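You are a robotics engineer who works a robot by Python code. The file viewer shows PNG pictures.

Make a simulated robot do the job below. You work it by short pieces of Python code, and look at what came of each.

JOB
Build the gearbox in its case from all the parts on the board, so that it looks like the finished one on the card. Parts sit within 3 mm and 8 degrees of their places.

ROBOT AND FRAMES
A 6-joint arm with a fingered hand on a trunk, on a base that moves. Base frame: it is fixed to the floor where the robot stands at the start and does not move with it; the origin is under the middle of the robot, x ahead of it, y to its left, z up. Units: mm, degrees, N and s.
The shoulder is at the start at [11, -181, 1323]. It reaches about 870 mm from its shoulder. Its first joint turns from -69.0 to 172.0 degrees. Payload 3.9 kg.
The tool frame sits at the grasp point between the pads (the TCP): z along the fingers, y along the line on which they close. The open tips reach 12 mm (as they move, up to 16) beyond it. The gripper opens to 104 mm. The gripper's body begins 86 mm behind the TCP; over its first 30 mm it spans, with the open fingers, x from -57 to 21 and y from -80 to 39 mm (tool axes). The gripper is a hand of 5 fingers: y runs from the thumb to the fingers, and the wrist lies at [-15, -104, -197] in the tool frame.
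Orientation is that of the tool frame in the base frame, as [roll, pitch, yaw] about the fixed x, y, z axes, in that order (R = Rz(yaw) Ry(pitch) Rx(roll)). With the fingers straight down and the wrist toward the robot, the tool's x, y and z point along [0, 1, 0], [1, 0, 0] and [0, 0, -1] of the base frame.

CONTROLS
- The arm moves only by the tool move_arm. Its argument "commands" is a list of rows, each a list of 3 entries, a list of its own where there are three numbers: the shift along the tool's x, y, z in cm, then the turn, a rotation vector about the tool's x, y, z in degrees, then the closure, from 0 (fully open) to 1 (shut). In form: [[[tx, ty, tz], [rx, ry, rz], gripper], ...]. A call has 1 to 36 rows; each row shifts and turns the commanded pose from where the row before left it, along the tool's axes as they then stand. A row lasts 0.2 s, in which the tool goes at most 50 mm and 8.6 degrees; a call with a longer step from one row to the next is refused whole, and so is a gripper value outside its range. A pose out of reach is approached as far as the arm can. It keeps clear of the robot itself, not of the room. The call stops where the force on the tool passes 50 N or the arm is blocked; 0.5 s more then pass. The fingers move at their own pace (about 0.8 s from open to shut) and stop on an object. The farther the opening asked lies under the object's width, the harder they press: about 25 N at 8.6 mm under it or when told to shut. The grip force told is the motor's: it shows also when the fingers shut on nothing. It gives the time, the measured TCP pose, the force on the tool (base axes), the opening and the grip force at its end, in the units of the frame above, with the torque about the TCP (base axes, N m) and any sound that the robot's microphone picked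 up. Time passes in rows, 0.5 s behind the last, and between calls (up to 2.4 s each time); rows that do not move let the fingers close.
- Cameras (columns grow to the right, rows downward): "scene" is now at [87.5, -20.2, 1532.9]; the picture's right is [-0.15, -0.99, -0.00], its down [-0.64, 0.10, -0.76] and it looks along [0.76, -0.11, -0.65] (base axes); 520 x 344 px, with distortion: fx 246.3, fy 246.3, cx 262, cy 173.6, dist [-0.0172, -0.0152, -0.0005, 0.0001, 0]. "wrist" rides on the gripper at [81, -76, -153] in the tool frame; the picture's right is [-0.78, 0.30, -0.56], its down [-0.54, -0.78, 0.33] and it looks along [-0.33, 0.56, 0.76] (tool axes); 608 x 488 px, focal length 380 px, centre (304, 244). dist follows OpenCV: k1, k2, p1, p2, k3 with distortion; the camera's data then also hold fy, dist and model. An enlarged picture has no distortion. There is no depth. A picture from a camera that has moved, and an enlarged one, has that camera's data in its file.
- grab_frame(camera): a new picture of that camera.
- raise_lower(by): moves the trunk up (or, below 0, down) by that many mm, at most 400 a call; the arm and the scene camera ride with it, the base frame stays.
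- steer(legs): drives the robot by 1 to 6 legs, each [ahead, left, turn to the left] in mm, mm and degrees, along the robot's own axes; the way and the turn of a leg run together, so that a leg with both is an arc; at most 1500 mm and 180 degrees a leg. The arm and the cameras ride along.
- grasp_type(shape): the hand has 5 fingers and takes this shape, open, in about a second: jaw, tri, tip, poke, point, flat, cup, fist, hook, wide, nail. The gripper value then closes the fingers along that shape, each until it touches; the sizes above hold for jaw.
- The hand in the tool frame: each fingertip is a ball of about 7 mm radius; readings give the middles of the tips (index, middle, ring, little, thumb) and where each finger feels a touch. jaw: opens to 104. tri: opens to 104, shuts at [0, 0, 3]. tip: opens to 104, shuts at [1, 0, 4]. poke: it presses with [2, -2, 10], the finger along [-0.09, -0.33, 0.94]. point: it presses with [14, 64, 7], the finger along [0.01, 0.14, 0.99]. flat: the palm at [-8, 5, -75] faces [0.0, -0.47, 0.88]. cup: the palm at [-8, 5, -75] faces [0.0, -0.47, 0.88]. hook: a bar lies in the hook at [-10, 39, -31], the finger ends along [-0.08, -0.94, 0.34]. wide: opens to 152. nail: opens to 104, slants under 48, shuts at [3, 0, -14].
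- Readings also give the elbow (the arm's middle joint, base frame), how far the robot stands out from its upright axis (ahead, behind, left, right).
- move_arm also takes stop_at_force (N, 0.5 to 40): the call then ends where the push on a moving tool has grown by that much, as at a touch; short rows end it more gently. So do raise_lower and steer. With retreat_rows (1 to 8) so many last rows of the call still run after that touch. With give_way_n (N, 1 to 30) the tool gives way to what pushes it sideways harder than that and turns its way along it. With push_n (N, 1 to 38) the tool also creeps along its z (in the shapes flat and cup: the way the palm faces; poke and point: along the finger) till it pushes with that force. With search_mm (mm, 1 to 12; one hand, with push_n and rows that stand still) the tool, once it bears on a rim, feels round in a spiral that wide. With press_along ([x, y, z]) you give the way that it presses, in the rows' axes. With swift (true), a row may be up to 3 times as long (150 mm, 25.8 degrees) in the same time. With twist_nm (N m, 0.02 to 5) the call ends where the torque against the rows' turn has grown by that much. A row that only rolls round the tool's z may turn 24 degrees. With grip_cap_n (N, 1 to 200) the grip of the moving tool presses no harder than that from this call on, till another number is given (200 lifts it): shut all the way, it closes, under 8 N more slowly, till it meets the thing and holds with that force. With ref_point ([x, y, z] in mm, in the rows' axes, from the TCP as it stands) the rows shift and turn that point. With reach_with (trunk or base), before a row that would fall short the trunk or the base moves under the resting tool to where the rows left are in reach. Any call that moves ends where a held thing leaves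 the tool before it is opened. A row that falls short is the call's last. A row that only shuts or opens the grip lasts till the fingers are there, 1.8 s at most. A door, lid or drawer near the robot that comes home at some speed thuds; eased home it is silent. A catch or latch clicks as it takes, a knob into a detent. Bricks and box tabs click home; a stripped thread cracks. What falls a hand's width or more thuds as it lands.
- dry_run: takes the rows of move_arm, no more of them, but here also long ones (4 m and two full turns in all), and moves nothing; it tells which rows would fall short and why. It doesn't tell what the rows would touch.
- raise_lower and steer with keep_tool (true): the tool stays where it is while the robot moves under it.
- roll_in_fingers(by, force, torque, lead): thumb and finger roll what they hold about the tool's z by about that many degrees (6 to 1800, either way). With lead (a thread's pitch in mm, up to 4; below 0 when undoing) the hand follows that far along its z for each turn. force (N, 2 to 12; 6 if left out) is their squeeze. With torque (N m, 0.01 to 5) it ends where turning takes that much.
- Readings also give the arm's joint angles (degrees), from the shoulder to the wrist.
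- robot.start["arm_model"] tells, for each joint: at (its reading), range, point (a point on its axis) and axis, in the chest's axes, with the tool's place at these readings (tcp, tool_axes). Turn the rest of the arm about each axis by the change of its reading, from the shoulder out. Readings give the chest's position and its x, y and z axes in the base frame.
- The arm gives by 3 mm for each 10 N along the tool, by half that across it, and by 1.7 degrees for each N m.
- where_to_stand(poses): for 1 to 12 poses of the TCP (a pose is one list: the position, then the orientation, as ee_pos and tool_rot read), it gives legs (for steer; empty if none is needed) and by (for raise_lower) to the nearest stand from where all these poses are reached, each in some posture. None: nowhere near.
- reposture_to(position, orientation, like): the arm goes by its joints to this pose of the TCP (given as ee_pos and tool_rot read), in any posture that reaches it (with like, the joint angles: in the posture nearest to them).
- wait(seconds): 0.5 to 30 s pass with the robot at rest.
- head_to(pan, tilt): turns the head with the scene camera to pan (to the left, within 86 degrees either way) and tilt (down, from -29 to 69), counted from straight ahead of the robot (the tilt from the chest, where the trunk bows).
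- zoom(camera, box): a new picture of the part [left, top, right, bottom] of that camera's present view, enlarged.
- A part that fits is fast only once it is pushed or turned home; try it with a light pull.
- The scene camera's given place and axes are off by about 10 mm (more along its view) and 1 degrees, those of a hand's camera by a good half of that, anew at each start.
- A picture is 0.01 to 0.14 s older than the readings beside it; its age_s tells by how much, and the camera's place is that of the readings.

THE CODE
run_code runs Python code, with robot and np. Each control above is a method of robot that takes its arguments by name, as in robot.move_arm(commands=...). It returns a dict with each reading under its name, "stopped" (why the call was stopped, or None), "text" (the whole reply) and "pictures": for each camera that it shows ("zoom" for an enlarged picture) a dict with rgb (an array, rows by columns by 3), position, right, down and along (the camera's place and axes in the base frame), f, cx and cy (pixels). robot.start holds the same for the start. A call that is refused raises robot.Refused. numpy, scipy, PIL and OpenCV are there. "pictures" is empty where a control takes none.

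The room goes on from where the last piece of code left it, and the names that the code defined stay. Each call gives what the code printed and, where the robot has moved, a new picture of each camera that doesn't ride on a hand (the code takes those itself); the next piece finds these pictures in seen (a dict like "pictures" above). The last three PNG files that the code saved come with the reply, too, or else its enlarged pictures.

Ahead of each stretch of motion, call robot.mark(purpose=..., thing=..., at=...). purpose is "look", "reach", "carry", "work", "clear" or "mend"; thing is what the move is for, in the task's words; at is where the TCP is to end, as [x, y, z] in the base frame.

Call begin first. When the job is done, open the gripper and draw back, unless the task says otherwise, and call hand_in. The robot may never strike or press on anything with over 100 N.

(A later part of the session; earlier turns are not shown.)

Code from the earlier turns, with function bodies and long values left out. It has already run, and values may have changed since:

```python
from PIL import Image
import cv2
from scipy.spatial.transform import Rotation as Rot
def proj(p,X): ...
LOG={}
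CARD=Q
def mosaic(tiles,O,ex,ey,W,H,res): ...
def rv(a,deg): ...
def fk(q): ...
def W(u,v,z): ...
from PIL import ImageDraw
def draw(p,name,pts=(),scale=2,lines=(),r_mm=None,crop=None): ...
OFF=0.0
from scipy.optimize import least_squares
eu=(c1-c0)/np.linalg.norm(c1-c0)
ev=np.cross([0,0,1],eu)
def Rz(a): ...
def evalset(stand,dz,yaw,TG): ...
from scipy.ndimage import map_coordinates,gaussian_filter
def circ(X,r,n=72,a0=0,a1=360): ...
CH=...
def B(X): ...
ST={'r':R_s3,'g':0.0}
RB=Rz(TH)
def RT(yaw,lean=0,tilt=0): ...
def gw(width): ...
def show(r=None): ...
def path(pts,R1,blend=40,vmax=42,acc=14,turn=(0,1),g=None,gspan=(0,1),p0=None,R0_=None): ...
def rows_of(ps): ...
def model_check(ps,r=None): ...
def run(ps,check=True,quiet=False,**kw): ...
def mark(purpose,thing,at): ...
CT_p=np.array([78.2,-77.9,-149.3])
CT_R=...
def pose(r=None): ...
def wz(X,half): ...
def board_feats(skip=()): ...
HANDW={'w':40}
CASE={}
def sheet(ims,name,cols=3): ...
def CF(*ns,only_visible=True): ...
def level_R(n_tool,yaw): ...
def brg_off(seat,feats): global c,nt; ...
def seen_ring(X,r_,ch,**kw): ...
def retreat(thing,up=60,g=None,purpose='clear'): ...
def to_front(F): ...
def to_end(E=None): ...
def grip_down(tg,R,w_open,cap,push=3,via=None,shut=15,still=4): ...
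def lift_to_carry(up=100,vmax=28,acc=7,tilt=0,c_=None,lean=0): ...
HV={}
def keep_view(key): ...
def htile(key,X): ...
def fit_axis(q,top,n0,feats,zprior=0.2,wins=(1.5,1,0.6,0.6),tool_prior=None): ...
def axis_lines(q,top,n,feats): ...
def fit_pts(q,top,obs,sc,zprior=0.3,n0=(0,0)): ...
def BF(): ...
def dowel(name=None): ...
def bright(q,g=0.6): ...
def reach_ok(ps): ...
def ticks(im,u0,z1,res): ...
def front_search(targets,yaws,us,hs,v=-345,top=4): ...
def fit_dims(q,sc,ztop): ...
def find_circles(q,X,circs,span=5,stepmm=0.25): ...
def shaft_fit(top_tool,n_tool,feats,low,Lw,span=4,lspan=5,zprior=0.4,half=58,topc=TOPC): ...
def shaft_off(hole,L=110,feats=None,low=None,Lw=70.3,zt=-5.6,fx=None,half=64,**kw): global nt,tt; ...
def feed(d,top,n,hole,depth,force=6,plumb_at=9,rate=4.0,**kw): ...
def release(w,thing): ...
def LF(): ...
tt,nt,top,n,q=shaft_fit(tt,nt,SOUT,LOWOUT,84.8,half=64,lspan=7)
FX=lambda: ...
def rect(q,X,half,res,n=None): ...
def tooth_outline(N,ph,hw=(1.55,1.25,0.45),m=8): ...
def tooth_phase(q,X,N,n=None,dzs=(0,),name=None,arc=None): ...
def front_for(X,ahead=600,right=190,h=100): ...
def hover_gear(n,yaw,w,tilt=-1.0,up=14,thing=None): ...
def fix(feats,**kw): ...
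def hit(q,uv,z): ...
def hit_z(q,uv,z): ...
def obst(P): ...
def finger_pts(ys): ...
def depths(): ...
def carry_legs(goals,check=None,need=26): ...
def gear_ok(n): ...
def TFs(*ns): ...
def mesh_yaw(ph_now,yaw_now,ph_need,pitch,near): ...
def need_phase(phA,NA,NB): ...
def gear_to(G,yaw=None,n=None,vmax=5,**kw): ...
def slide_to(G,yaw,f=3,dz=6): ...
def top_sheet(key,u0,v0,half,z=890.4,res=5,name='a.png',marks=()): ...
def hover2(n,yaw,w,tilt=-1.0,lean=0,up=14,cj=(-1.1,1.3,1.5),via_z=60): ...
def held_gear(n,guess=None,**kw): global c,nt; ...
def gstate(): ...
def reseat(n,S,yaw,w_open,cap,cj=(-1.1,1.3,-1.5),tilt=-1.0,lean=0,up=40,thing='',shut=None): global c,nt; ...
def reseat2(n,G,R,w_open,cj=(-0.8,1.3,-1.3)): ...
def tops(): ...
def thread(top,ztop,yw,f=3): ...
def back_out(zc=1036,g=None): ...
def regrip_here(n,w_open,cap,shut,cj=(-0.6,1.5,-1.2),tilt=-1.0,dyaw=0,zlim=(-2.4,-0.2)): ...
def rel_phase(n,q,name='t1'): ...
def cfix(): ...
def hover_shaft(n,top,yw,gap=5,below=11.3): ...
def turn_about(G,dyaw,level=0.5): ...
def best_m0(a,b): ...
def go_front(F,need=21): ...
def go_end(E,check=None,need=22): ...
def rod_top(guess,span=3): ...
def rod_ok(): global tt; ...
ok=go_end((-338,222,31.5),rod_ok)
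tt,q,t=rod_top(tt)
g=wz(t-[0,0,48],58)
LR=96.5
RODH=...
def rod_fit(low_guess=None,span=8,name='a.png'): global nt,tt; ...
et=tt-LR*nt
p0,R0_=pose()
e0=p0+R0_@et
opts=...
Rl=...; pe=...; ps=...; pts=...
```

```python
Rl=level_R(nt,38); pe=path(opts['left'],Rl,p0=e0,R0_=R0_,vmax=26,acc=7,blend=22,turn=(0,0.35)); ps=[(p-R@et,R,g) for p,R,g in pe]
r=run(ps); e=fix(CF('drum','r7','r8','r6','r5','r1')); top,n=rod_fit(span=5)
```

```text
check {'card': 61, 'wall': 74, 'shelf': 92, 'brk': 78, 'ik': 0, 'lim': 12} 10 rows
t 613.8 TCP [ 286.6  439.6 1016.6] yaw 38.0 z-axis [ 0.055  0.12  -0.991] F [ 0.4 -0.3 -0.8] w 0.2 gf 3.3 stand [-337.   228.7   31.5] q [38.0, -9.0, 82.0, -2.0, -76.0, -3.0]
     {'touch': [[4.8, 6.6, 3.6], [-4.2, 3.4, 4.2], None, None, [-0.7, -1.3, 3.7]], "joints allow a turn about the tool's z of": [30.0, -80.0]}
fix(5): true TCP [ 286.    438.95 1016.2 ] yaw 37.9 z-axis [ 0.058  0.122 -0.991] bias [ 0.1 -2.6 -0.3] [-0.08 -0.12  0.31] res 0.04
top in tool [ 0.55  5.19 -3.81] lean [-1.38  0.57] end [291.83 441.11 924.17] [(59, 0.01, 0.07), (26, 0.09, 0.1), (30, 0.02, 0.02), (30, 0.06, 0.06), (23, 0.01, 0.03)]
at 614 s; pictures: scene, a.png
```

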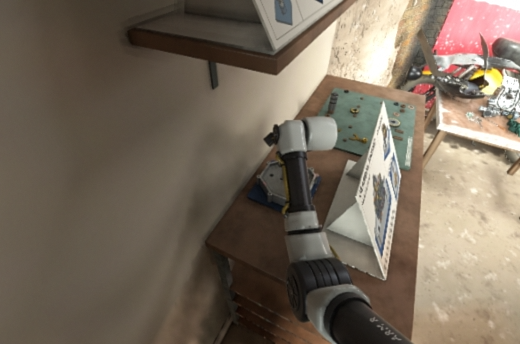

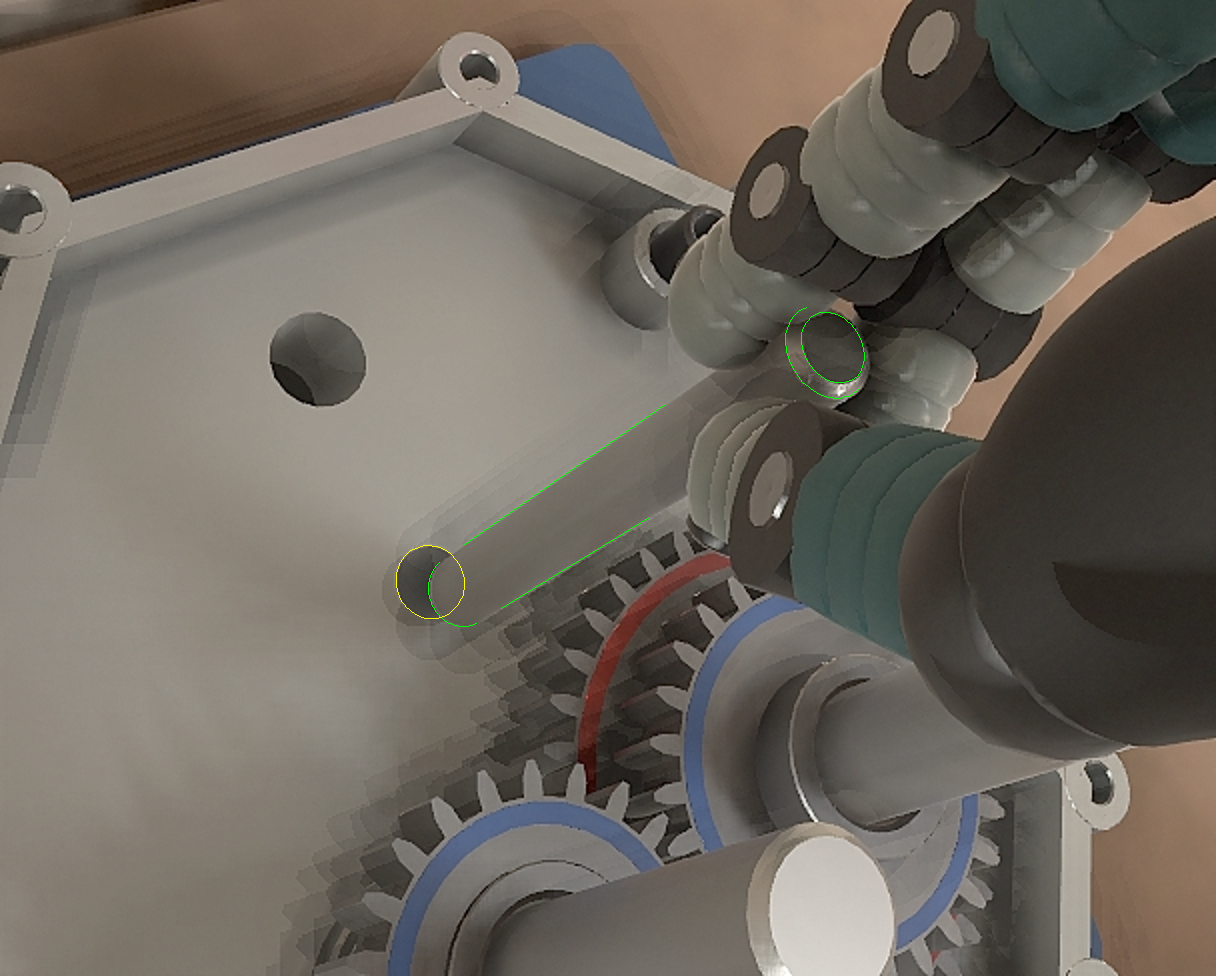

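```python
et=tt-LR*nt; Rl=level_R(nt,38); t=CASE['rod']+[0,0,2.7]-Rl@et
r=run(path([t],Rl,vmax=3,acc=2)); e=fix(CF('drum','r7','r8','r6','r5','r1')); top,n=rod_fit(span=3)
```

```text
check {'card': 67, 'wall': 75, 'shelf': 153, 'brk': 104, 'ik': 0, 'lim': 15} 3 rows
t 614.7 TCP [ 287.9  441.5 1013.1] yaw 37.8 z-axis [ 0.036  0.13  -0.991] F [-0.6  0.4 -0.9] w 0.2 gf 3.7 stand [-337.   228.6   31.5] q [38.0, -8.0, 81.0, -1.0, -76.0, -2.0]
     {'touch': [[5.9, 7.0, 3.3], [-4.3, 2.9, 3.9], None, None, [-0.3, -1.8, 3.9]], "joints allow a turn about the tool's z of": [40.0, -80.0]}
fix(4): true TCP [ 287.63  441.93 1012.55] yaw 37.81 z-axis [ 0.038  0.13  -0.991] bias [-0.1 -2.2 -0.9] [-0.07 -0.24  0.29] res 0.03
top in tool [ 0.59  5.18 -3.8 ] lean [0.84 0.29] end [289.77 444.57 920.45] [(49, 0.01, 0.06), (26, 0.07, 0.08), (30, 0.02, 0.02), (27, -0.25, 0.25), (32, -0.0, 0.09)]
at 615 s; pictures: scene, a.png
```

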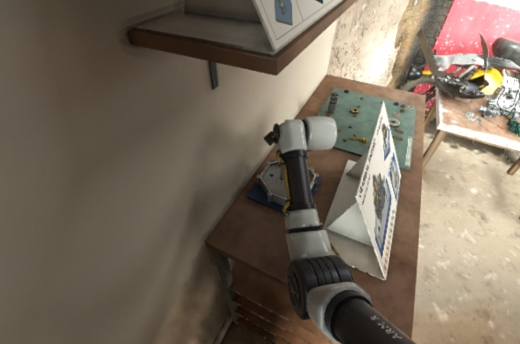

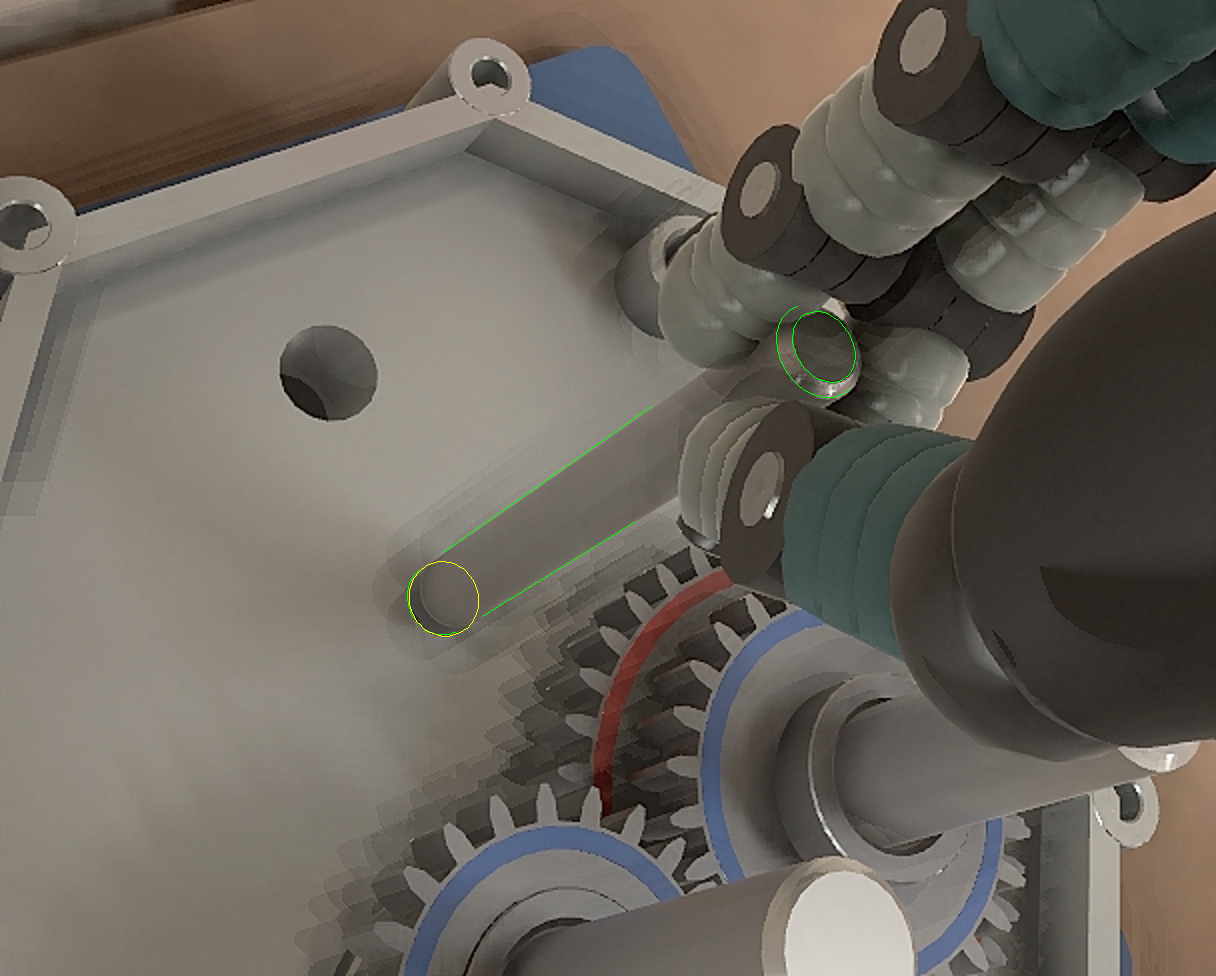

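```python
p_,R_=pose(); print(B(p_+R_@et).round(2)); d=CASE['rod']-(p_+R_@et); d[2]=0
ps=[(p_+d+[0,0,-z],R_,1.0) for z in (1.5,3.5,6,10,14,18,22,25)]
r=run(ps,stop_at_force=2.5); e=fix(CF('drum','r7','r8','r6','r5','r1'))
tt,q,t=rod_top(tt); print('top in tool',tt.round(2),'bench',B(t).round(2))
g=wz(t-[0,0,40],58); draw(bright(g,0.7),'a.png',lines=[circ(t,3.75),(circ(CASE['rod'],5.16),(255,255,0))],scale=2)
```

```text
[291.66 444.81 920.44]
check {'card': 68, 'wall': 74, 'shelf': 156, 'brk': 105, 'ik': 0, 'lim': 16} 8 rows
t 617.1 TCP [290.  443.5 988.5] yaw 37.7 z-axis [ 0.04   0.128 -0.991] F [-0.2 -0.1  1.6] w 0.2 gf 3.4 stand [-337.   228.6   31.5] q [37.0, -8.0, 78.0, -0.0, -72.0, -2.0]
    stopped in row 8: the force on the tool changed by as much as was asked; the commanded pose now lies on the row's line, as far along as the tool got {'touch': [[4.8, 5.0, 2.2], [-4.4, 2.5, 3.1], None, None, [-0.2, -2.2, 3.2]], "joints allow a turn about the tool's z of": [100.0, -80.0], 'stopped in row 8': "the force on the tool changed by as much as was asked; the commanded pose now lies on the row's line, as far along as the tool got"}
fix(4): true TCP [289.23 442.32 989.79] yaw 37.82 z-axis [ 0.038  0.128 -0.991] bias [-0.9 -3.3  0.4] [-0.11 -0.17  0.39] res 0.05
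top in tool [ 0.4   5.41 -3.79] bench [293.09 445.45 994.17]
at 618 s; pictures: scene, a.png
```

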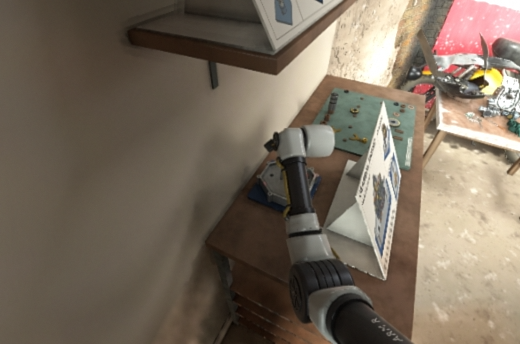

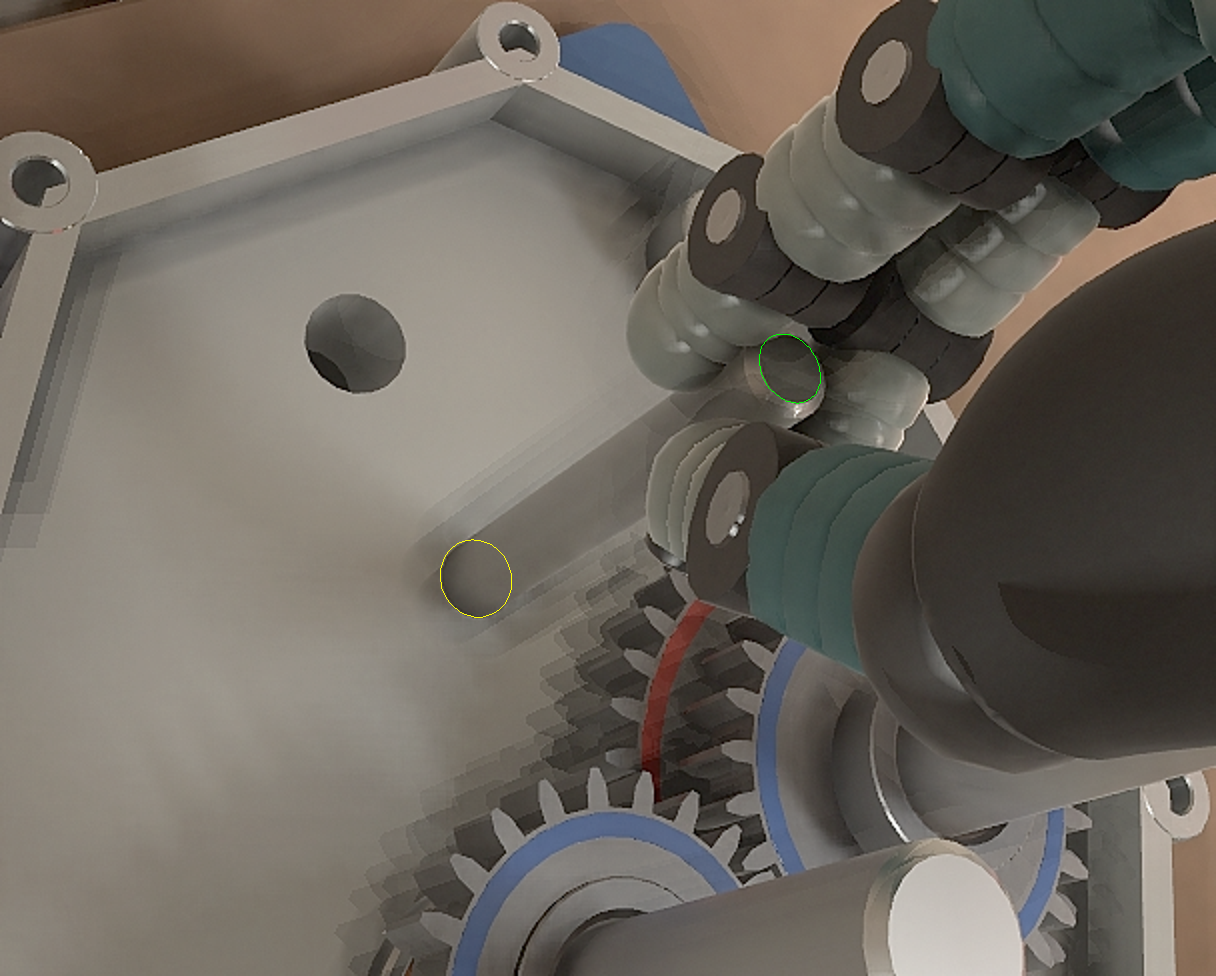

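```python
r=release(24,'fork rod'); RODIN=True
assert not r.get('touch') or all(x is None for x in r['touch'])
r=back_out(1034,g=gw(36)); HANDW['w']=36
e=cfix()
CASE['topRod']=W(291.8,444.5,994.4); q=wz(CASE['topRod'],12); t=find_circles(q,CASE['topRod'],[(0,3.75,'lum',0),(1.1,4.95,'lum',0)],4,0.1); print(B(t).round(2)); CASE['topRod']=t
g=wz(W(291,425,960),65); draw(bright(g,0.7),'a.png',lines=[circ(t,3.75),(circ(CASE['rod'],5.16),(255,255,0))],scale=2)
```

```text
check {'card': 68, 'wall': 73, 'shelf': 177, 'brk': 115, 'ik': 0, 'lim': 16} 1 rows
t 619.4 TCP [289.2 442.4 989.7] yaw 37.9 z-axis [ 0.039  0.129 -0.991] F [-0.1  0.4 -0.1] w 24.4 gf 0.0 stand [-337.   228.6   31.5] q [37.0, -8.0, 78.0, -0.0, -72.0, -2.0]
     {'mean force': [0.15, 0.05, 0.03], "joints allow a turn about the tool's z of": [40.0, -80.0]}
check {'card': 56, 'wall': 73, 'shelf': 103, 'brk': 91, 'ik': 0, 'lim': 13} 8 rows
t 621.4 TCP [ 225.   344.8 1057.9] yaw 21.2 z-axis [-0.     0.006 -1.   ] F [-1.6 -0.7 -0.5] w 34.8 gf 0.2 stand [-337.   228.6   31.5] q [32.0, -11.0, 104.0, -18.0, -98.0, 5.0]
     {"joints allow a turn about the tool's z of": [0.0, -80.0]}
fix(7): true TCP [ 226.55  345.41 1058.45] yaw 21.25 z-axis [-0.003  0.004 -1.   ] bias [ 0.7 -2.7  0.9] [-0.22  0.01  0.44] res 0.04
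[291.8 444.6 994.4]
at 621 s; pictures: scene, a.png
```

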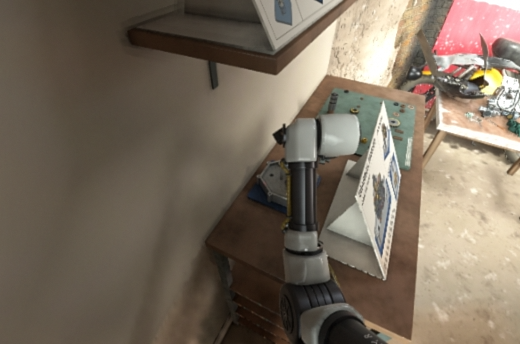

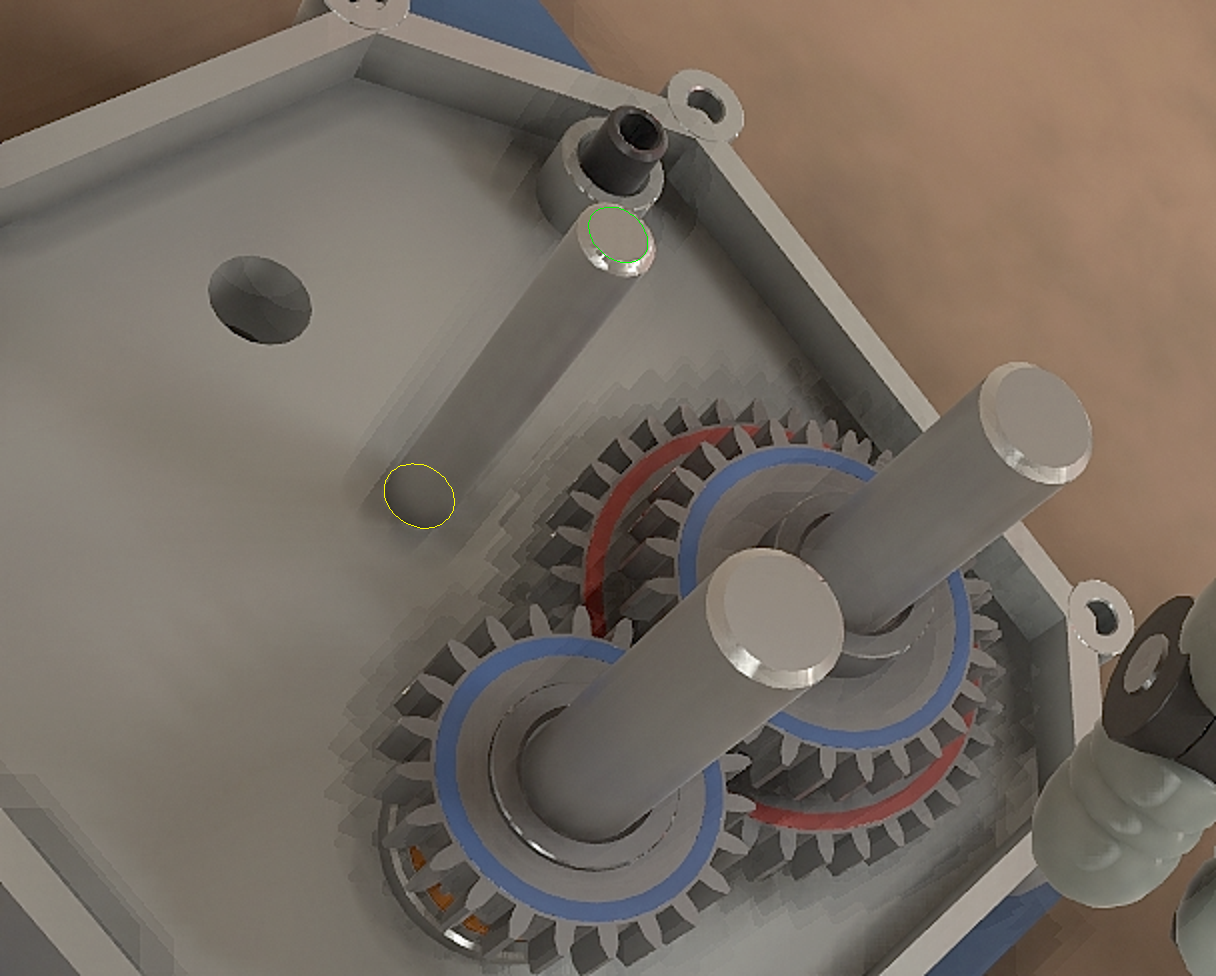

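```python
ims=[]
for key in ('h8','h11','h6','h7'):
    print(key,B(HV[key][0]['position']).round())
for nm,(u,v) in (('B',(668,250)),('A',(675,358))):
    for key in ('h8','h11'):
        im=Image.fromarray(bright(dict(rgb=mosaic(HV[key],W(u-50,v+50,895.4),eu,-ev,100,100,6)),0.7)['rgb']); ims.append(im)
sheet(ims,'a.png',2)
for nm,g0 in (('B',(662,226)),('A',(650,361))):
    X=W(*g0,906); qs=[htile(k,X) for k in ('h8','h11')]
    qs2=[]
    best=[]
    for z in np.arange(902,914,1.0):
        P_=[find_circles(q,np.r_[X[:2],z],[(0,9.3,'lum',0),(0,6.2,'lum',0),(0.7,5.4,'lum',0)],8,0.25) for q in qs]; best.append((np.linalg.norm(P_[0]-P_[1]),z,B(P_[0]).round(1),B(P_[1]).round(1)))
    best.sort(key=lambda x:x[0]); print(nm,best[:3])
print(type(CARD), LOG['P1card'].keys() if isinstance(LOG['P1card'],dict) else type(LOG['P1card']))
```

```text
h8 [ 792.   60. 1207.]
h11 [ 708.  133. 1210.]
h6 [ 823.  127. 1209.]
h7 [ 597.  138. 1211.]
B [(np.float64(0.0), np.float64(906.0), array([663.5, 228.2, 906. ]), array([663.5, 228.2, 906. ])), (np.float64(0.3535533905932524), np.float64(904.0), array([662.8, 229.3, 904. ]), array([663., 229., 904.])), (np.float64(0.3535533905932524), np.float64(905.0), array([663. , 228.8, 905. ]), array([663.3, 228.5, 905. ]))]
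A [(np.float64(0.2499999999999887), np.float64(904.0), array([650.5, 364.8, 904. ]), array([650.5, 365. , 904. ])), (np.float64(0.250000000000026), np.float64(903.0), array([650.2, 365.8, 903. ]), array([650.5, 365.8, 903. ])), (np.float64(0.5590169943749287), np.float64(902.0), array([649.8, 366.8, 902. ]), array([650.3, 366.5, 902. ]))]
<class 'numpy.ndarray'> dict_keys(['position', 'right', 'down', 'along', 'f', 'cx', 'cy', 'age_s', 'rgb'])
at 621 s; pictures: a.png
```

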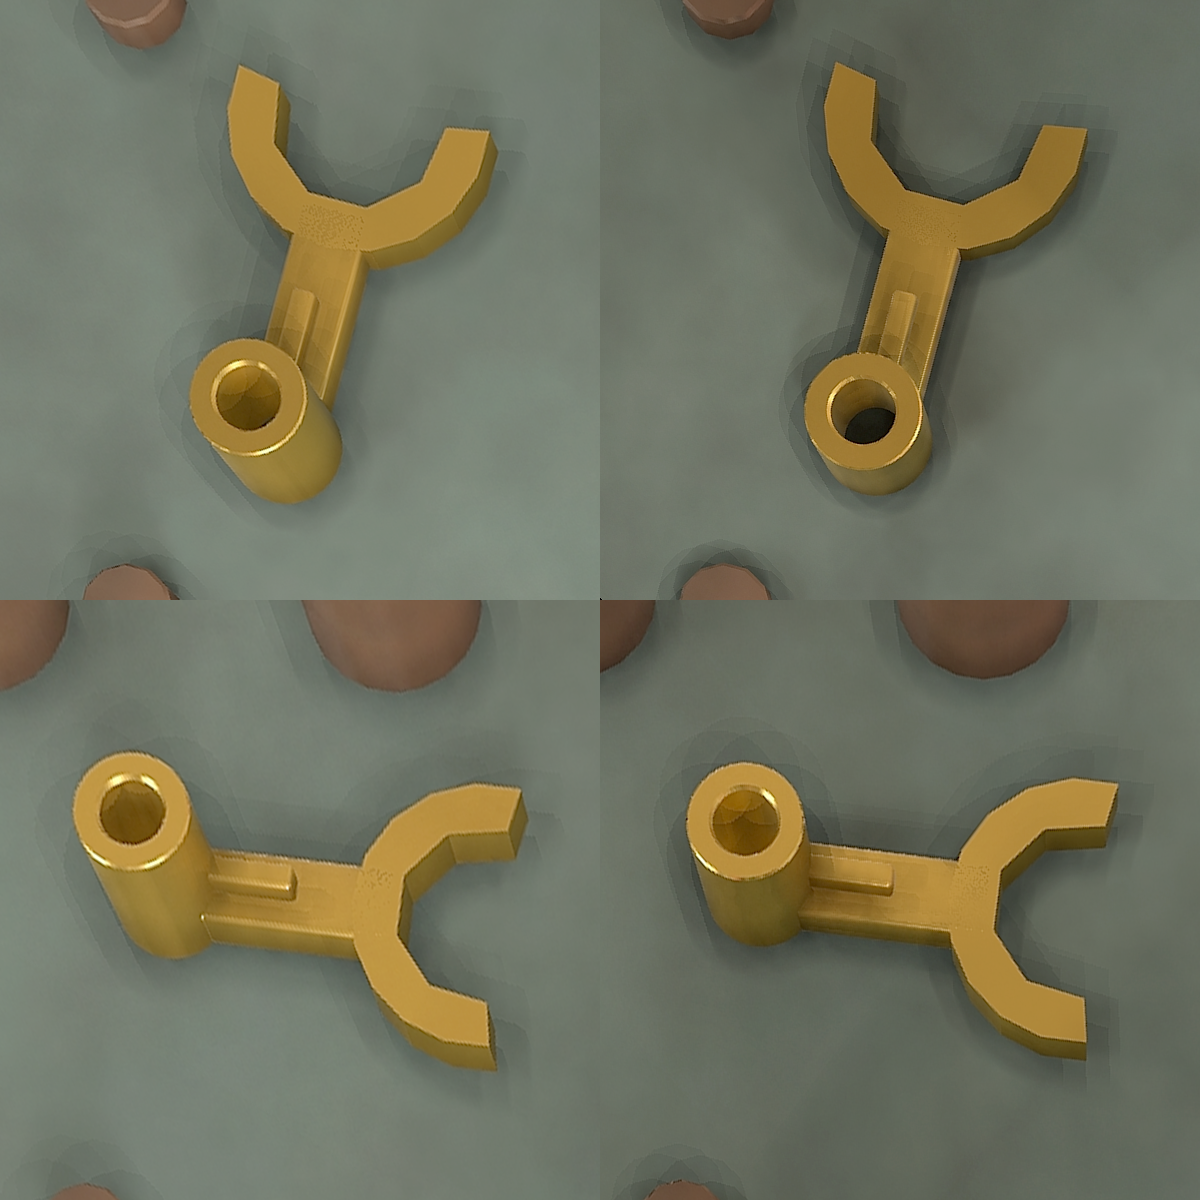

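```python
def fork_model():
    ai=np.radians([80,120,160,200,240,280]); inner=np.c_[54.1+14.6*np.cos(ai),14.6*np.sin(ai)]
    ao=np.radians([80,100,120,140,164]); up=np.c_[54.1+21.8*np.cos(ao),21.8*np.sin(ao)]
    out=np.vstack([[[7.2,6]],up[::-1],inner,up*[1,-1],[[7.2,-6]]])
    return out
FM=fork_model()
def fork_lines(H,Rf):
    """H: centre of the hub's top; Rf: fork axes (x along the arm, z up)"""
    T=lambda P,z:H+np.c_[P,np.full(len(P),z)]@Rf.T
    a=np.radians(np.linspace(0,360,37)); cr=np.c_[np.cos(a),np.sin(a)]
    return [T(FM,-11),T(cr*9.3,0),T(cr*6.1,0)]
q=LOG['w_out']; ims=[]
Rt=np.array([q['right'],q['down'],q['along']]).T@CT_R.T; pt=q['position']-Rt@CT_p
for rel in (-62,-75,-90,-107,-133,-150):
    a=np.radians(rel); xf=np.array([np.sin(a),np.cos(a),0]); zf=np.array([0,0,-1.]); Rf=Rt@np.c_[xf,np.cross(zf,xf),zf]
    im=draw(bright(q,0.7),None,lines=fork_lines(pt+Rt@[0.5,3,-3.5],Rf),scale=1); ImageDraw.Draw(im).text((5,5),str(rel),fill=(255,255,0)); ims.append(im)
sheet(ims,'a.png',2)
```

```text
at 621 s; pictures: a.png
```

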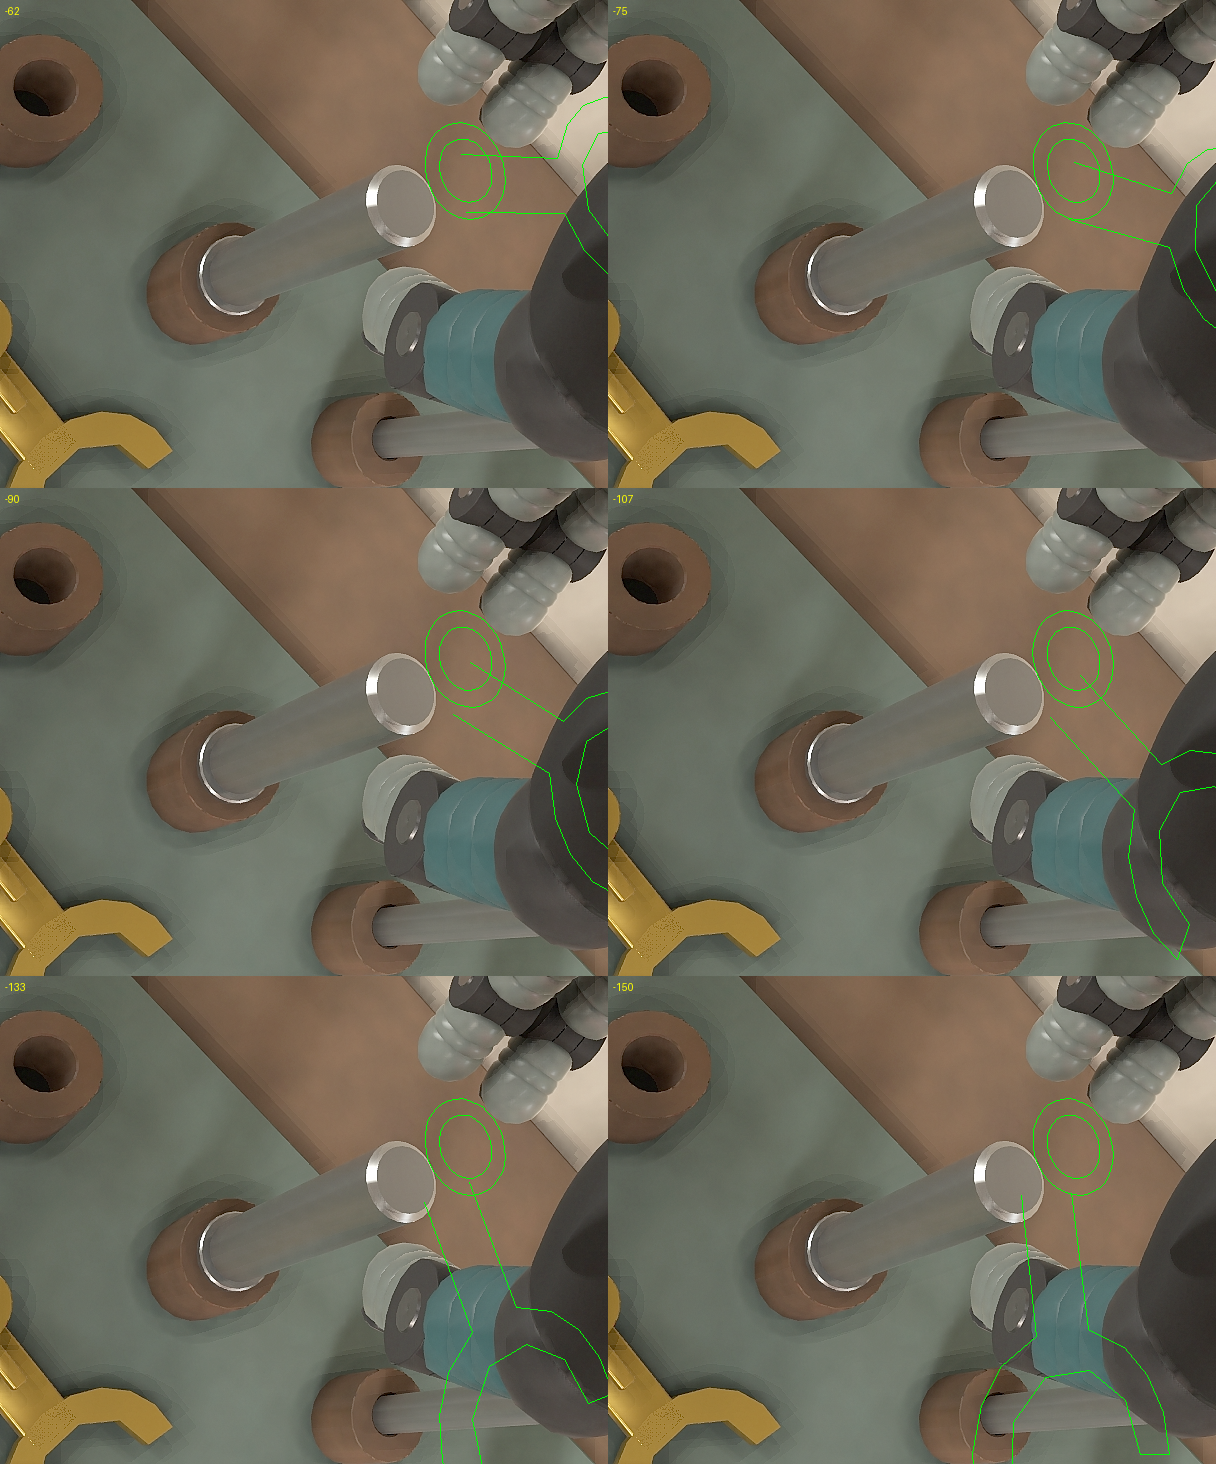

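```python
HANDW['w']=12
for yw in (8,12,17,22):
  for tl in (0,-3):
    R=RT(yw,0,tl); ps=path([W(289,442,1040),W(289,442,969)],R,vmax=25,acc=8,blend=10)
    print(yw,tl,robot.dry_run(commands=rows_of(ps))['text'][:70].replace('\n',' '),model_check(ps))
HANDW['w']=36
for F in [(790,-349,112),(740,-360,110),(700,-370,105),(760,-370,118)]:
    print(F,evalset(F,0,154,[(663,228,1000),(663,228,903)]),evalset(F,0,130,[(650,362,1000),(650,362,903)]))
```

```text
8 0 every row is in reach fingertips at the last pose, as now bent (base f {'card': 62, 'wall': 15, 'shelf': 106, 'brk': 39, 'ik': 0, 'lim': 8}
8 -3 every row is in reach fingertips at the last pose, as now bent (base f {'card': 61, 'wall': 16, 'shelf': 106, 'brk': 42, 'ik': 0, 'lim': 8}
12 0 every row is in reach fingertips at the last pose, as now bent (base f {'card': 61, 'wall': 21, 'shelf': 106, 'brk': 42, 'ik': 0, 'lim': 9}
12 -3 every row is in reach fingertips at the last pose, as now bent (base f {'card': 61, 'wall': 23, 'shelf': 106, 'brk': 45, 'ik': 0, 'lim': 8}
17 0 every row is in reach fingertips at the last pose, as now bent (base f {'card': 61, 'wall': 30, 'shelf': 106, 'brk': 45, 'ik': 0, 'lim': 9}
17 -3 every row is in reach fingertips at the last pose, as now bent (base f {'card': 61, 'wall': 33, 'shelf': 106, 'brk': 48, 'ik': 0, 'lim': 9}
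22 0 every row is in reach fingertips at the last pose, as now bent (base f {'card': 61, 'wall': 40, 'shelf': 106, 'brk': 48, 'ik': 0, 'lim': 10}
22 -3 every row is in reach fingertips at the last pose, as now bent (base f {'card': 61, 'wall': 42, 'shelf': 106, 'brk': 52, 'ik': 0, 'lim': 10}
(790, -349, 112) (70, 14, {'card': 70, 'wall': 257, 'shelf': 212, 'brk': 560}, [37.0, -9.0, 86.0, 15.0, -93.0, -34.0]) None
(740, -360, 110) (70, 19, {'card': 70, 'wall': 257, 'shelf': 212, 'brk': 560}, [36.0, -4.0, 88.0, 21.0, -95.0, -35.0]) None
(700, -370, 105) (70, 19, {'card': 70, 'wall': 257, 'shelf': 212, 'brk': 560}, [39.0, -4.0, 83.0, 23.0, -95.0, -39.0]) None
(760, -370, 118) (70, 22, {'card': 70, 'wall': 257, 'shelf': 212, 'brk': 560}, [34.0, 5.0, 91.0, 26.0, -93.0, -29.0]) (80, 27, {'card': 80, 'wall': 123, 'shelf': 168, 'brk': 506}, [55.0, 4.0, 50.0, 12.0, -69.0, -15.0])
at 621 s; pictures: scene
```

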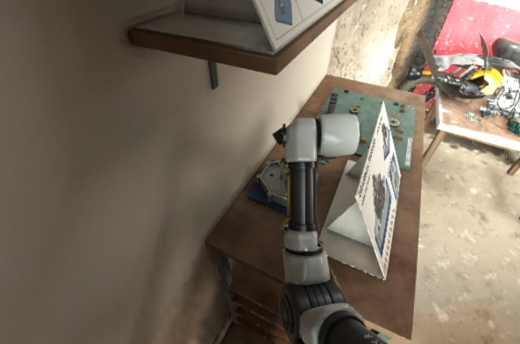

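```python
FK={'B':(W(663.4,228.3,906.2),75.2),'A':(W(650.5,363,906.2),-5.0)}
mark('reach','lower fork',FK['B'][0])
ok=go_front((768,-372,116)); show()
e=fix(board_feats())
CH['gold']=lambda I:(I[...,0]-I[...,2])/(I.sum(2)/3+25)*60
def Rfork(ang,droop=0,roll=0): return RB@Rz(ang)@rv(np.array([0,1.,0]),droop)@rv(np.array([1.,0,0]),roll)
H,ang=FK['B']; q=wz(H+Rfork(ang)@[25,0,-8],42)
draw(bright(q,0.8),'a.png',lines=fork_lines(H,Rfork(ang)),scale=2)
print(list(CH))
```

```text
drove [-256.4, -185.0, 43.49] -> [-255.7, -186.1, 44.6] stand [-337.7  -79.7   76.1] clear {'card': 62, 'wall': 99, 'brk': 105, 'shelf': 101, 'base': 53, 'basewall': 35, 'shafts': 332} t 624.4  {} gf 0.1
drove [-546.7, -143.6, -1.11] -> [-544.1, -142.8, -2.9] stand [-344.  -642.1   73.2] clear {'card': 59, 'wall': 96, 'brk': 171, 'shelf': 111, 'base': 63, 'basewall': 66, 'shafts': 565} t 628.3  {} gf 0.0
drove [184.2, -1156.8, 42.79] -> [183.2, -1180.4, 44.1] stand [ 786.2 -358.6  117.3] clear {'card': 55, 'wall': 292, 'brk': 576, 'shelf': 242, 'base': 88, 'basewall': 60, 'shafts': 159} t 635.2  {'cut short': 'leg 1'} gf 0.1
t 635.2 TCP [ 712.3  204.3 1060.1] yaw 106.6 z-axis [-0.002 -0.004 -1.   ] F [-0.2 -0.3  0. ] w 34.8 gf 0.1 stand [ 786.2 -358.6  117.3] q [32.0, -11.0, 104.0, -18.0, -98.0, 5.0]
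     {'cut short': 'leg 1'}
fix(2): true TCP [ 712.54  203.97 1060.44] yaw 106.32 z-axis [-0.007 -0.007 -1.   ] bias [ 1.9 -3.9  1.6] [-0.14  0.24 -0.29] res 0.04
['lum', 'orange', 'red', 'blue', 'green', 'yellow', 'board', 'dark', 'loglum', 'sat', 'gold']
at 635 s; pictures: scene, a.png
```

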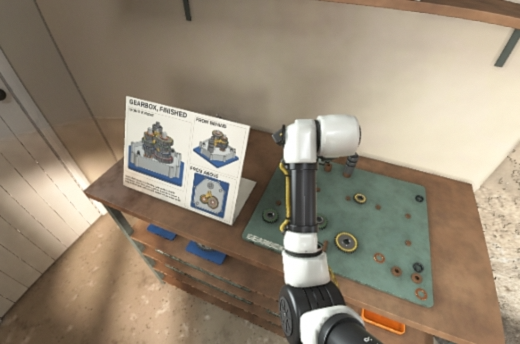

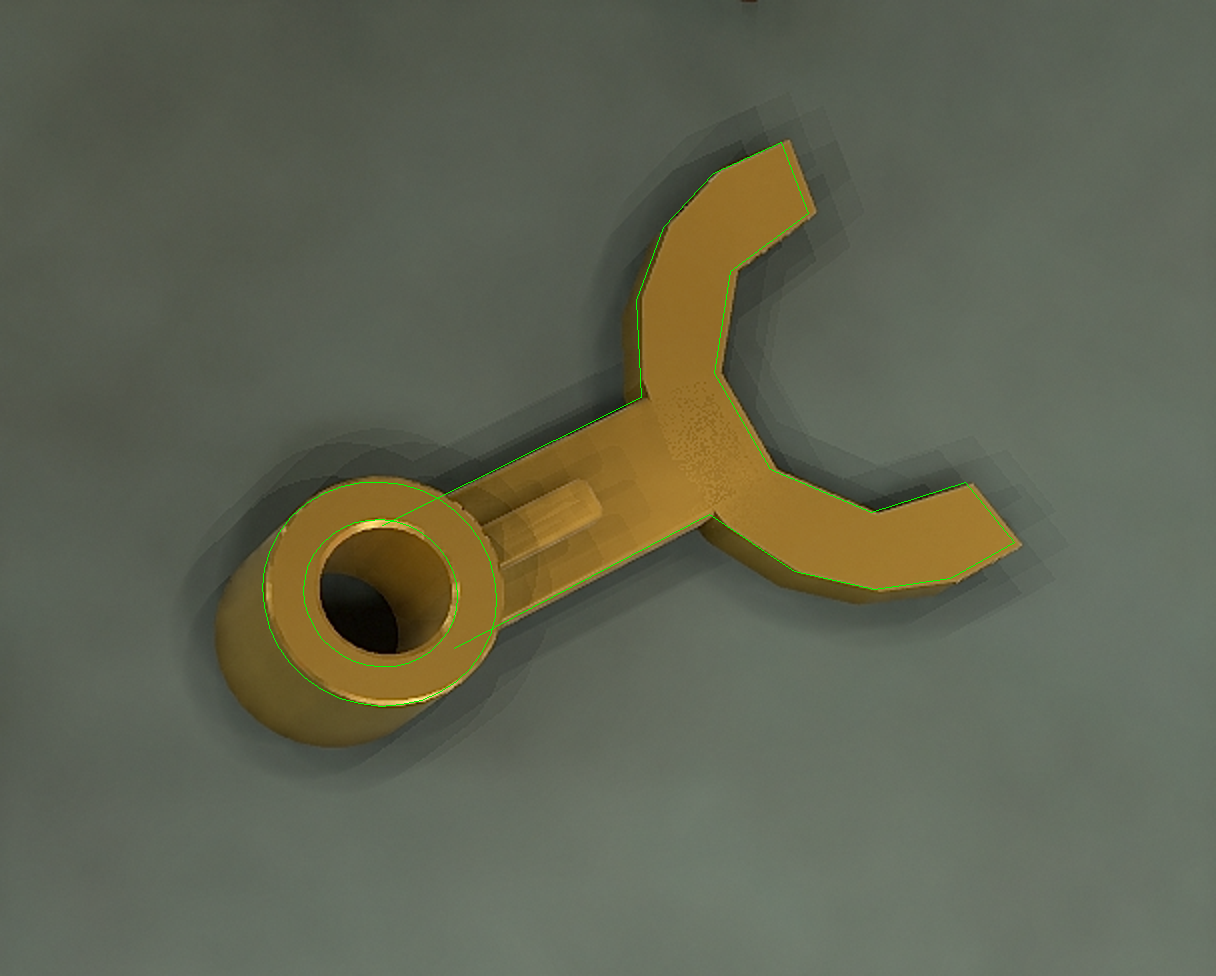

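```python
FP=dict(rh=9.45,h=15.8,t=5.0,w=6.1,D=54.1,ri=14.6,ro=21.6)
def fork_poly(P):
    ai=np.radians([80,120,160,200,240,280]); inner=np.c_[P['D']+P['ri']*np.cos(ai),P['ri']*np.sin(ai)]
    ao=np.radians([80,100,120,140,160]); up=np.c_[P['D']+P['ro']*np.cos(ao),P['ro']*np.sin(ao)]
    j=[P['D']-P['ro']*np.cos(np.radians(20))-0.2,P['w']]
    return np.vstack([[[7.2,P['w']]],[j],up[::-1],inner,up*[1,-1],[[j[0],-j[1]]],[[7.2,-P['w']]]])
def fork_sil(o,P,ds=1.0):
    """outline points (fork frame) seen from o (fork frame): points, outward directions, tangents"""
    V=fork_poly(P); pts=[]; zt,zb=-P['h']+P['t'],-P['h']
    for i,(a,b) in enumerate(zip(V,V[1:])):
        L=np.linalg.norm(b-a)
        if L<3: continue
        tg_=(b-a)/L; nr=np.array([-tg_[1],tg_[0]]); z=zb if nr@(o[:2]-a)>0 else zt
        for s in np.arange(1.0,L-0.9,ds): pts.append(('p',i,s/L,z==zb))
    a0=np.arctan2(o[1],o[0])
    for a in np.radians(np.arange(-72,73,6)): pts.append(('c',a0+a,-1,0)); pts.append(('c',a0+np.pi+a,0,0))
    for sd in (-1,1):
        for k in np.linspace(0.12,0.88,10): pts.append(('s',a0+sd*np.arccos(P['rh']/np.linalg.norm(o[:2])),k,0))
    return pts
def sil_xyz(pts,P):
    V=fork_poly(P); X=[];Nn=[];T=[]
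    for k,a,b,c_ in pts:
        if k=='p':
            tg_=V[a+1]-V[a]; X.append(np.r_[V[a]+tg_*b,-P['h']+(0 if c_ else P['t'])]); tg_=tg_/np.linalg.norm(tg_); Nn.append([-tg_[1],tg_[0],0]); T.append([tg_[0],tg_[1],0])
        else:
            e_=np.array([np.cos(a),np.sin(a),0]); Nn.append(e_)
            if k=='c': X.append(e_*(P['rh']-0.1)+[0,0,b*(P['h']-0.3)-0.15]); T.append([-e_[1],e_[0],0])
            else: X.append(e_*P['rh']-[0,0,b*P['h']]); T.append([0,0,1.])
    return np.array(X),np.array(Nn),np.array(T)
def fork_mask(q,H,Rf,P):
    m=np.zeros(q['rgb'].shape[:2],np.uint8); V=fork_poly(P); pr=lambda X:(proj(q,H+X@Rf.T)*16).round().astype(np.int32)
    for z in np.linspace(-P['h'],-P['h']+P['t'],8): cv2.fillPoly(m,[pr(np.c_[V,np.full(len(V),z)])],1,shift=4)
    a=np.radians(np.arange(0,360,10)); cr=np.c_[np.cos(a),np.sin(a)]*P['rh']
    cv2.fillConvexPoly(m,cv2.convexHull(pr(np.vstack([np.c_[cr,np.zeros(36)],np.c_[cr,np.full(36,-P['h'])]]))),1,shift=4); return m
def fork_edges(q,H,Rf,P,win):
    pts=fork_sil(Rf.T@(q['position']-H),P); X,Nn,T=sil_xyz(pts,P); Xw=H+X@Rf.T; uv=proj(q,Xw)
    tv=proj(q,Xw+0.2*T@Rf.T)-uv; tv/=np.linalg.norm(tv,axis=1)[:,None]; nv=np.c_[-tv[:,1],tv[:,0]]; nv*=np.sign(((proj(q,Xw+0.2*Nn@Rf.T)-uv)*nv).sum(1))[:,None]
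    s=q['f']/((Xw-q['position'])@q['along']); m=fork_mask(q,H,Rf,P); S=lambda I,p,**k:map_coordinates(I,[p[...,1],p[...,0]],order=1,**k)
    free=(S(m.astype(float),uv+nv*(0.6*s)[:,None])<0.1)&(S(m.astype(float),uv+nv*(1.5*s)[:,None])<0.1)
    I=gaussian_filter(CH['gold'](q['rgb'].astype(float)),0.7); ts=np.arange(-win-0.5,win+0.501,0.04)
    v=S(I,uv[:,None]+nv[:,None]*(ts[None]*s[:,None])[...,None],cval=np.nan); g=np.nan_to_num(-np.gradient(gaussian_filter(v,(0,2)),axis=1)); g[:,:12]=0; g[:,-12:]=0
    k=g.argmax(1); i=np.arange(len(k)); vin=v[i,np.clip(k-12,0,len(ts)-1)]; vout=v[i,np.clip(k+12,0,len(ts)-1)]
    ok=free&(k>12)&(k<len(ts)-13)&(vin>30)&(vin-vout>15)
    return [p for p,o_ in zip(pts,ok) if o_],(uv+nv*(ts[k]*s)[:,None])[ok],nv[ok],s[ok]
def fork_fit(qs,H,Rf,wins=(2.5,1.2,0.6,0.5),wz_=0.1,wt=0.05,free=(),name=None):
    P=dict(FP); H0,R0=H.copy(),Rf.copy(); x=np.r_[np.zeros(6),[P[k] for k in free]]
    def un(y): return H0+y[:3],Rot.from_rotvec(y[3:6],degrees=True).as_matrix()@R0,{**P,**dict(zip(free,y[6:]))}
    for win in wins:
        H,Rf,P_=un(x); E=[fork_edges(q,H,Rf,P_,win) for q in qs]
        def f(y,raw=False):
            H,Rf,P_=un(y); r_=np.concatenate([((proj(q,H+sil_xyz(e[0],P_)[0]@Rf.T)-e[1])*e[2]).sum(1)/e[3] for q,e in zip(qs,E)])
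            if raw: return r_
            sc=max(0.08,win/6); return np.r_[np.sign(r_)*sc*np.sqrt(np.log1p((r_/sc)**2)),y[2]*wz_,y[3:5]*wt]
        so_=least_squares(f,x); x=so_.x
    H,Rf,P_=un(x); r_=f(x,True); sd=np.sqrt(np.diag(np.linalg.pinv(so_.jac.T@so_.jac)))*0.1
    Rb_=RB.T@Rf; ang=np.degrees(np.arctan2(Rb_[1,0],Rb_[0,0]))
    print('fork hub',B(H).round(2),'dir',round(ang,2),'droop',round(-np.degrees(Rb_[2,0]),1),'roll',round(np.degrees(Rb_[2,1]),1),'n',len(r_),'res',np.median(np.abs(r_)).round(3),'sd',sd[:6].round(2),{k:round(P_[k],2) for k in free})
    if name:
        T_=lambda V,z:H+np.c_[V,np.full(len(V),z)]@Rf.T; a=np.radians(np.linspace(0,360,37)); cr=np.c_[np.cos(a),np.sin(a)]
        im=draw(bright(qs[-1],0.75),None,lines=[T_(fork_poly(P_),P_['t']-P_['h']),T_(cr*P_['rh'],0),T_(cr*5.4,-0.7)],scale=2); d=ImageDraw.Draw(im)
        for u,v in (E[-1][1]+OFF)*2: d.ellipse([u-1.5,v-1.5,u+1.5,v+1.5],fill=(255,0,0))
        im.save(name)
    return H,Rf,P_,ang
H1,Rf1,P_,a1=fork_fit([q],H,Rfork(ang),wz_=10,wt=10,free=('rh','h','t','w','D','ri','ro'),name='a.png')
for key in ('h8','h11'):
    qq=htile(key,H+Rfork(ang)@[25,0,-8]); fork_fit([qq],H,Rfork(ang),wz_=10,wt=10,free=('rh','h','t','w','D','ri','ro'))
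```

```text
fork hub [663.33 228.97 906.2 ] dir 74.83 droop -0.0 roll 0.0 n 190 res 0.036 sd [0.04 0.06 0.01 0.01 0.01 0.03] {'rh': np.float64(9.58), 'h': np.float64(16.08), 't': np.float64(4.99), 'w': np.float64(5.87), 'D': np.float64(54.3), 'ri': np.float64(14.64), 'ro': np.float64(22.16)}
fork hub [663.73 228.03 906.2 ] dir 75.18 droop -0.0 roll 0.0 n 200 res 0.042 sd [0.04 0.05 0.01 0.01 0.01 0.04] {'rh': np.float64(9.48), 'h': np.float64(15.91), 't': np.float64(4.79), 'w': np.float64(5.67), 'D': np.float64(54.21), 'ri': np.float64(14.5), 'ro': np.float64(22.13)}
fork hub [663.32 228.2  906.2 ] dir 75.06 droop 0.0 roll 0.0 n 170 res 0.044 sd [0.02 0.05 0.01 0.01 0.01 0.05] {'rh': np.float64(9.67), 'h': np.float64(15.14), 't': np.float64(6.0), 'w': np.float64(5.63), 'D': np.float64(53.65), 'ri': np.float64(14.65), 'ro': np.float64(21.83)}
at 635 s; pictures: a.png
```

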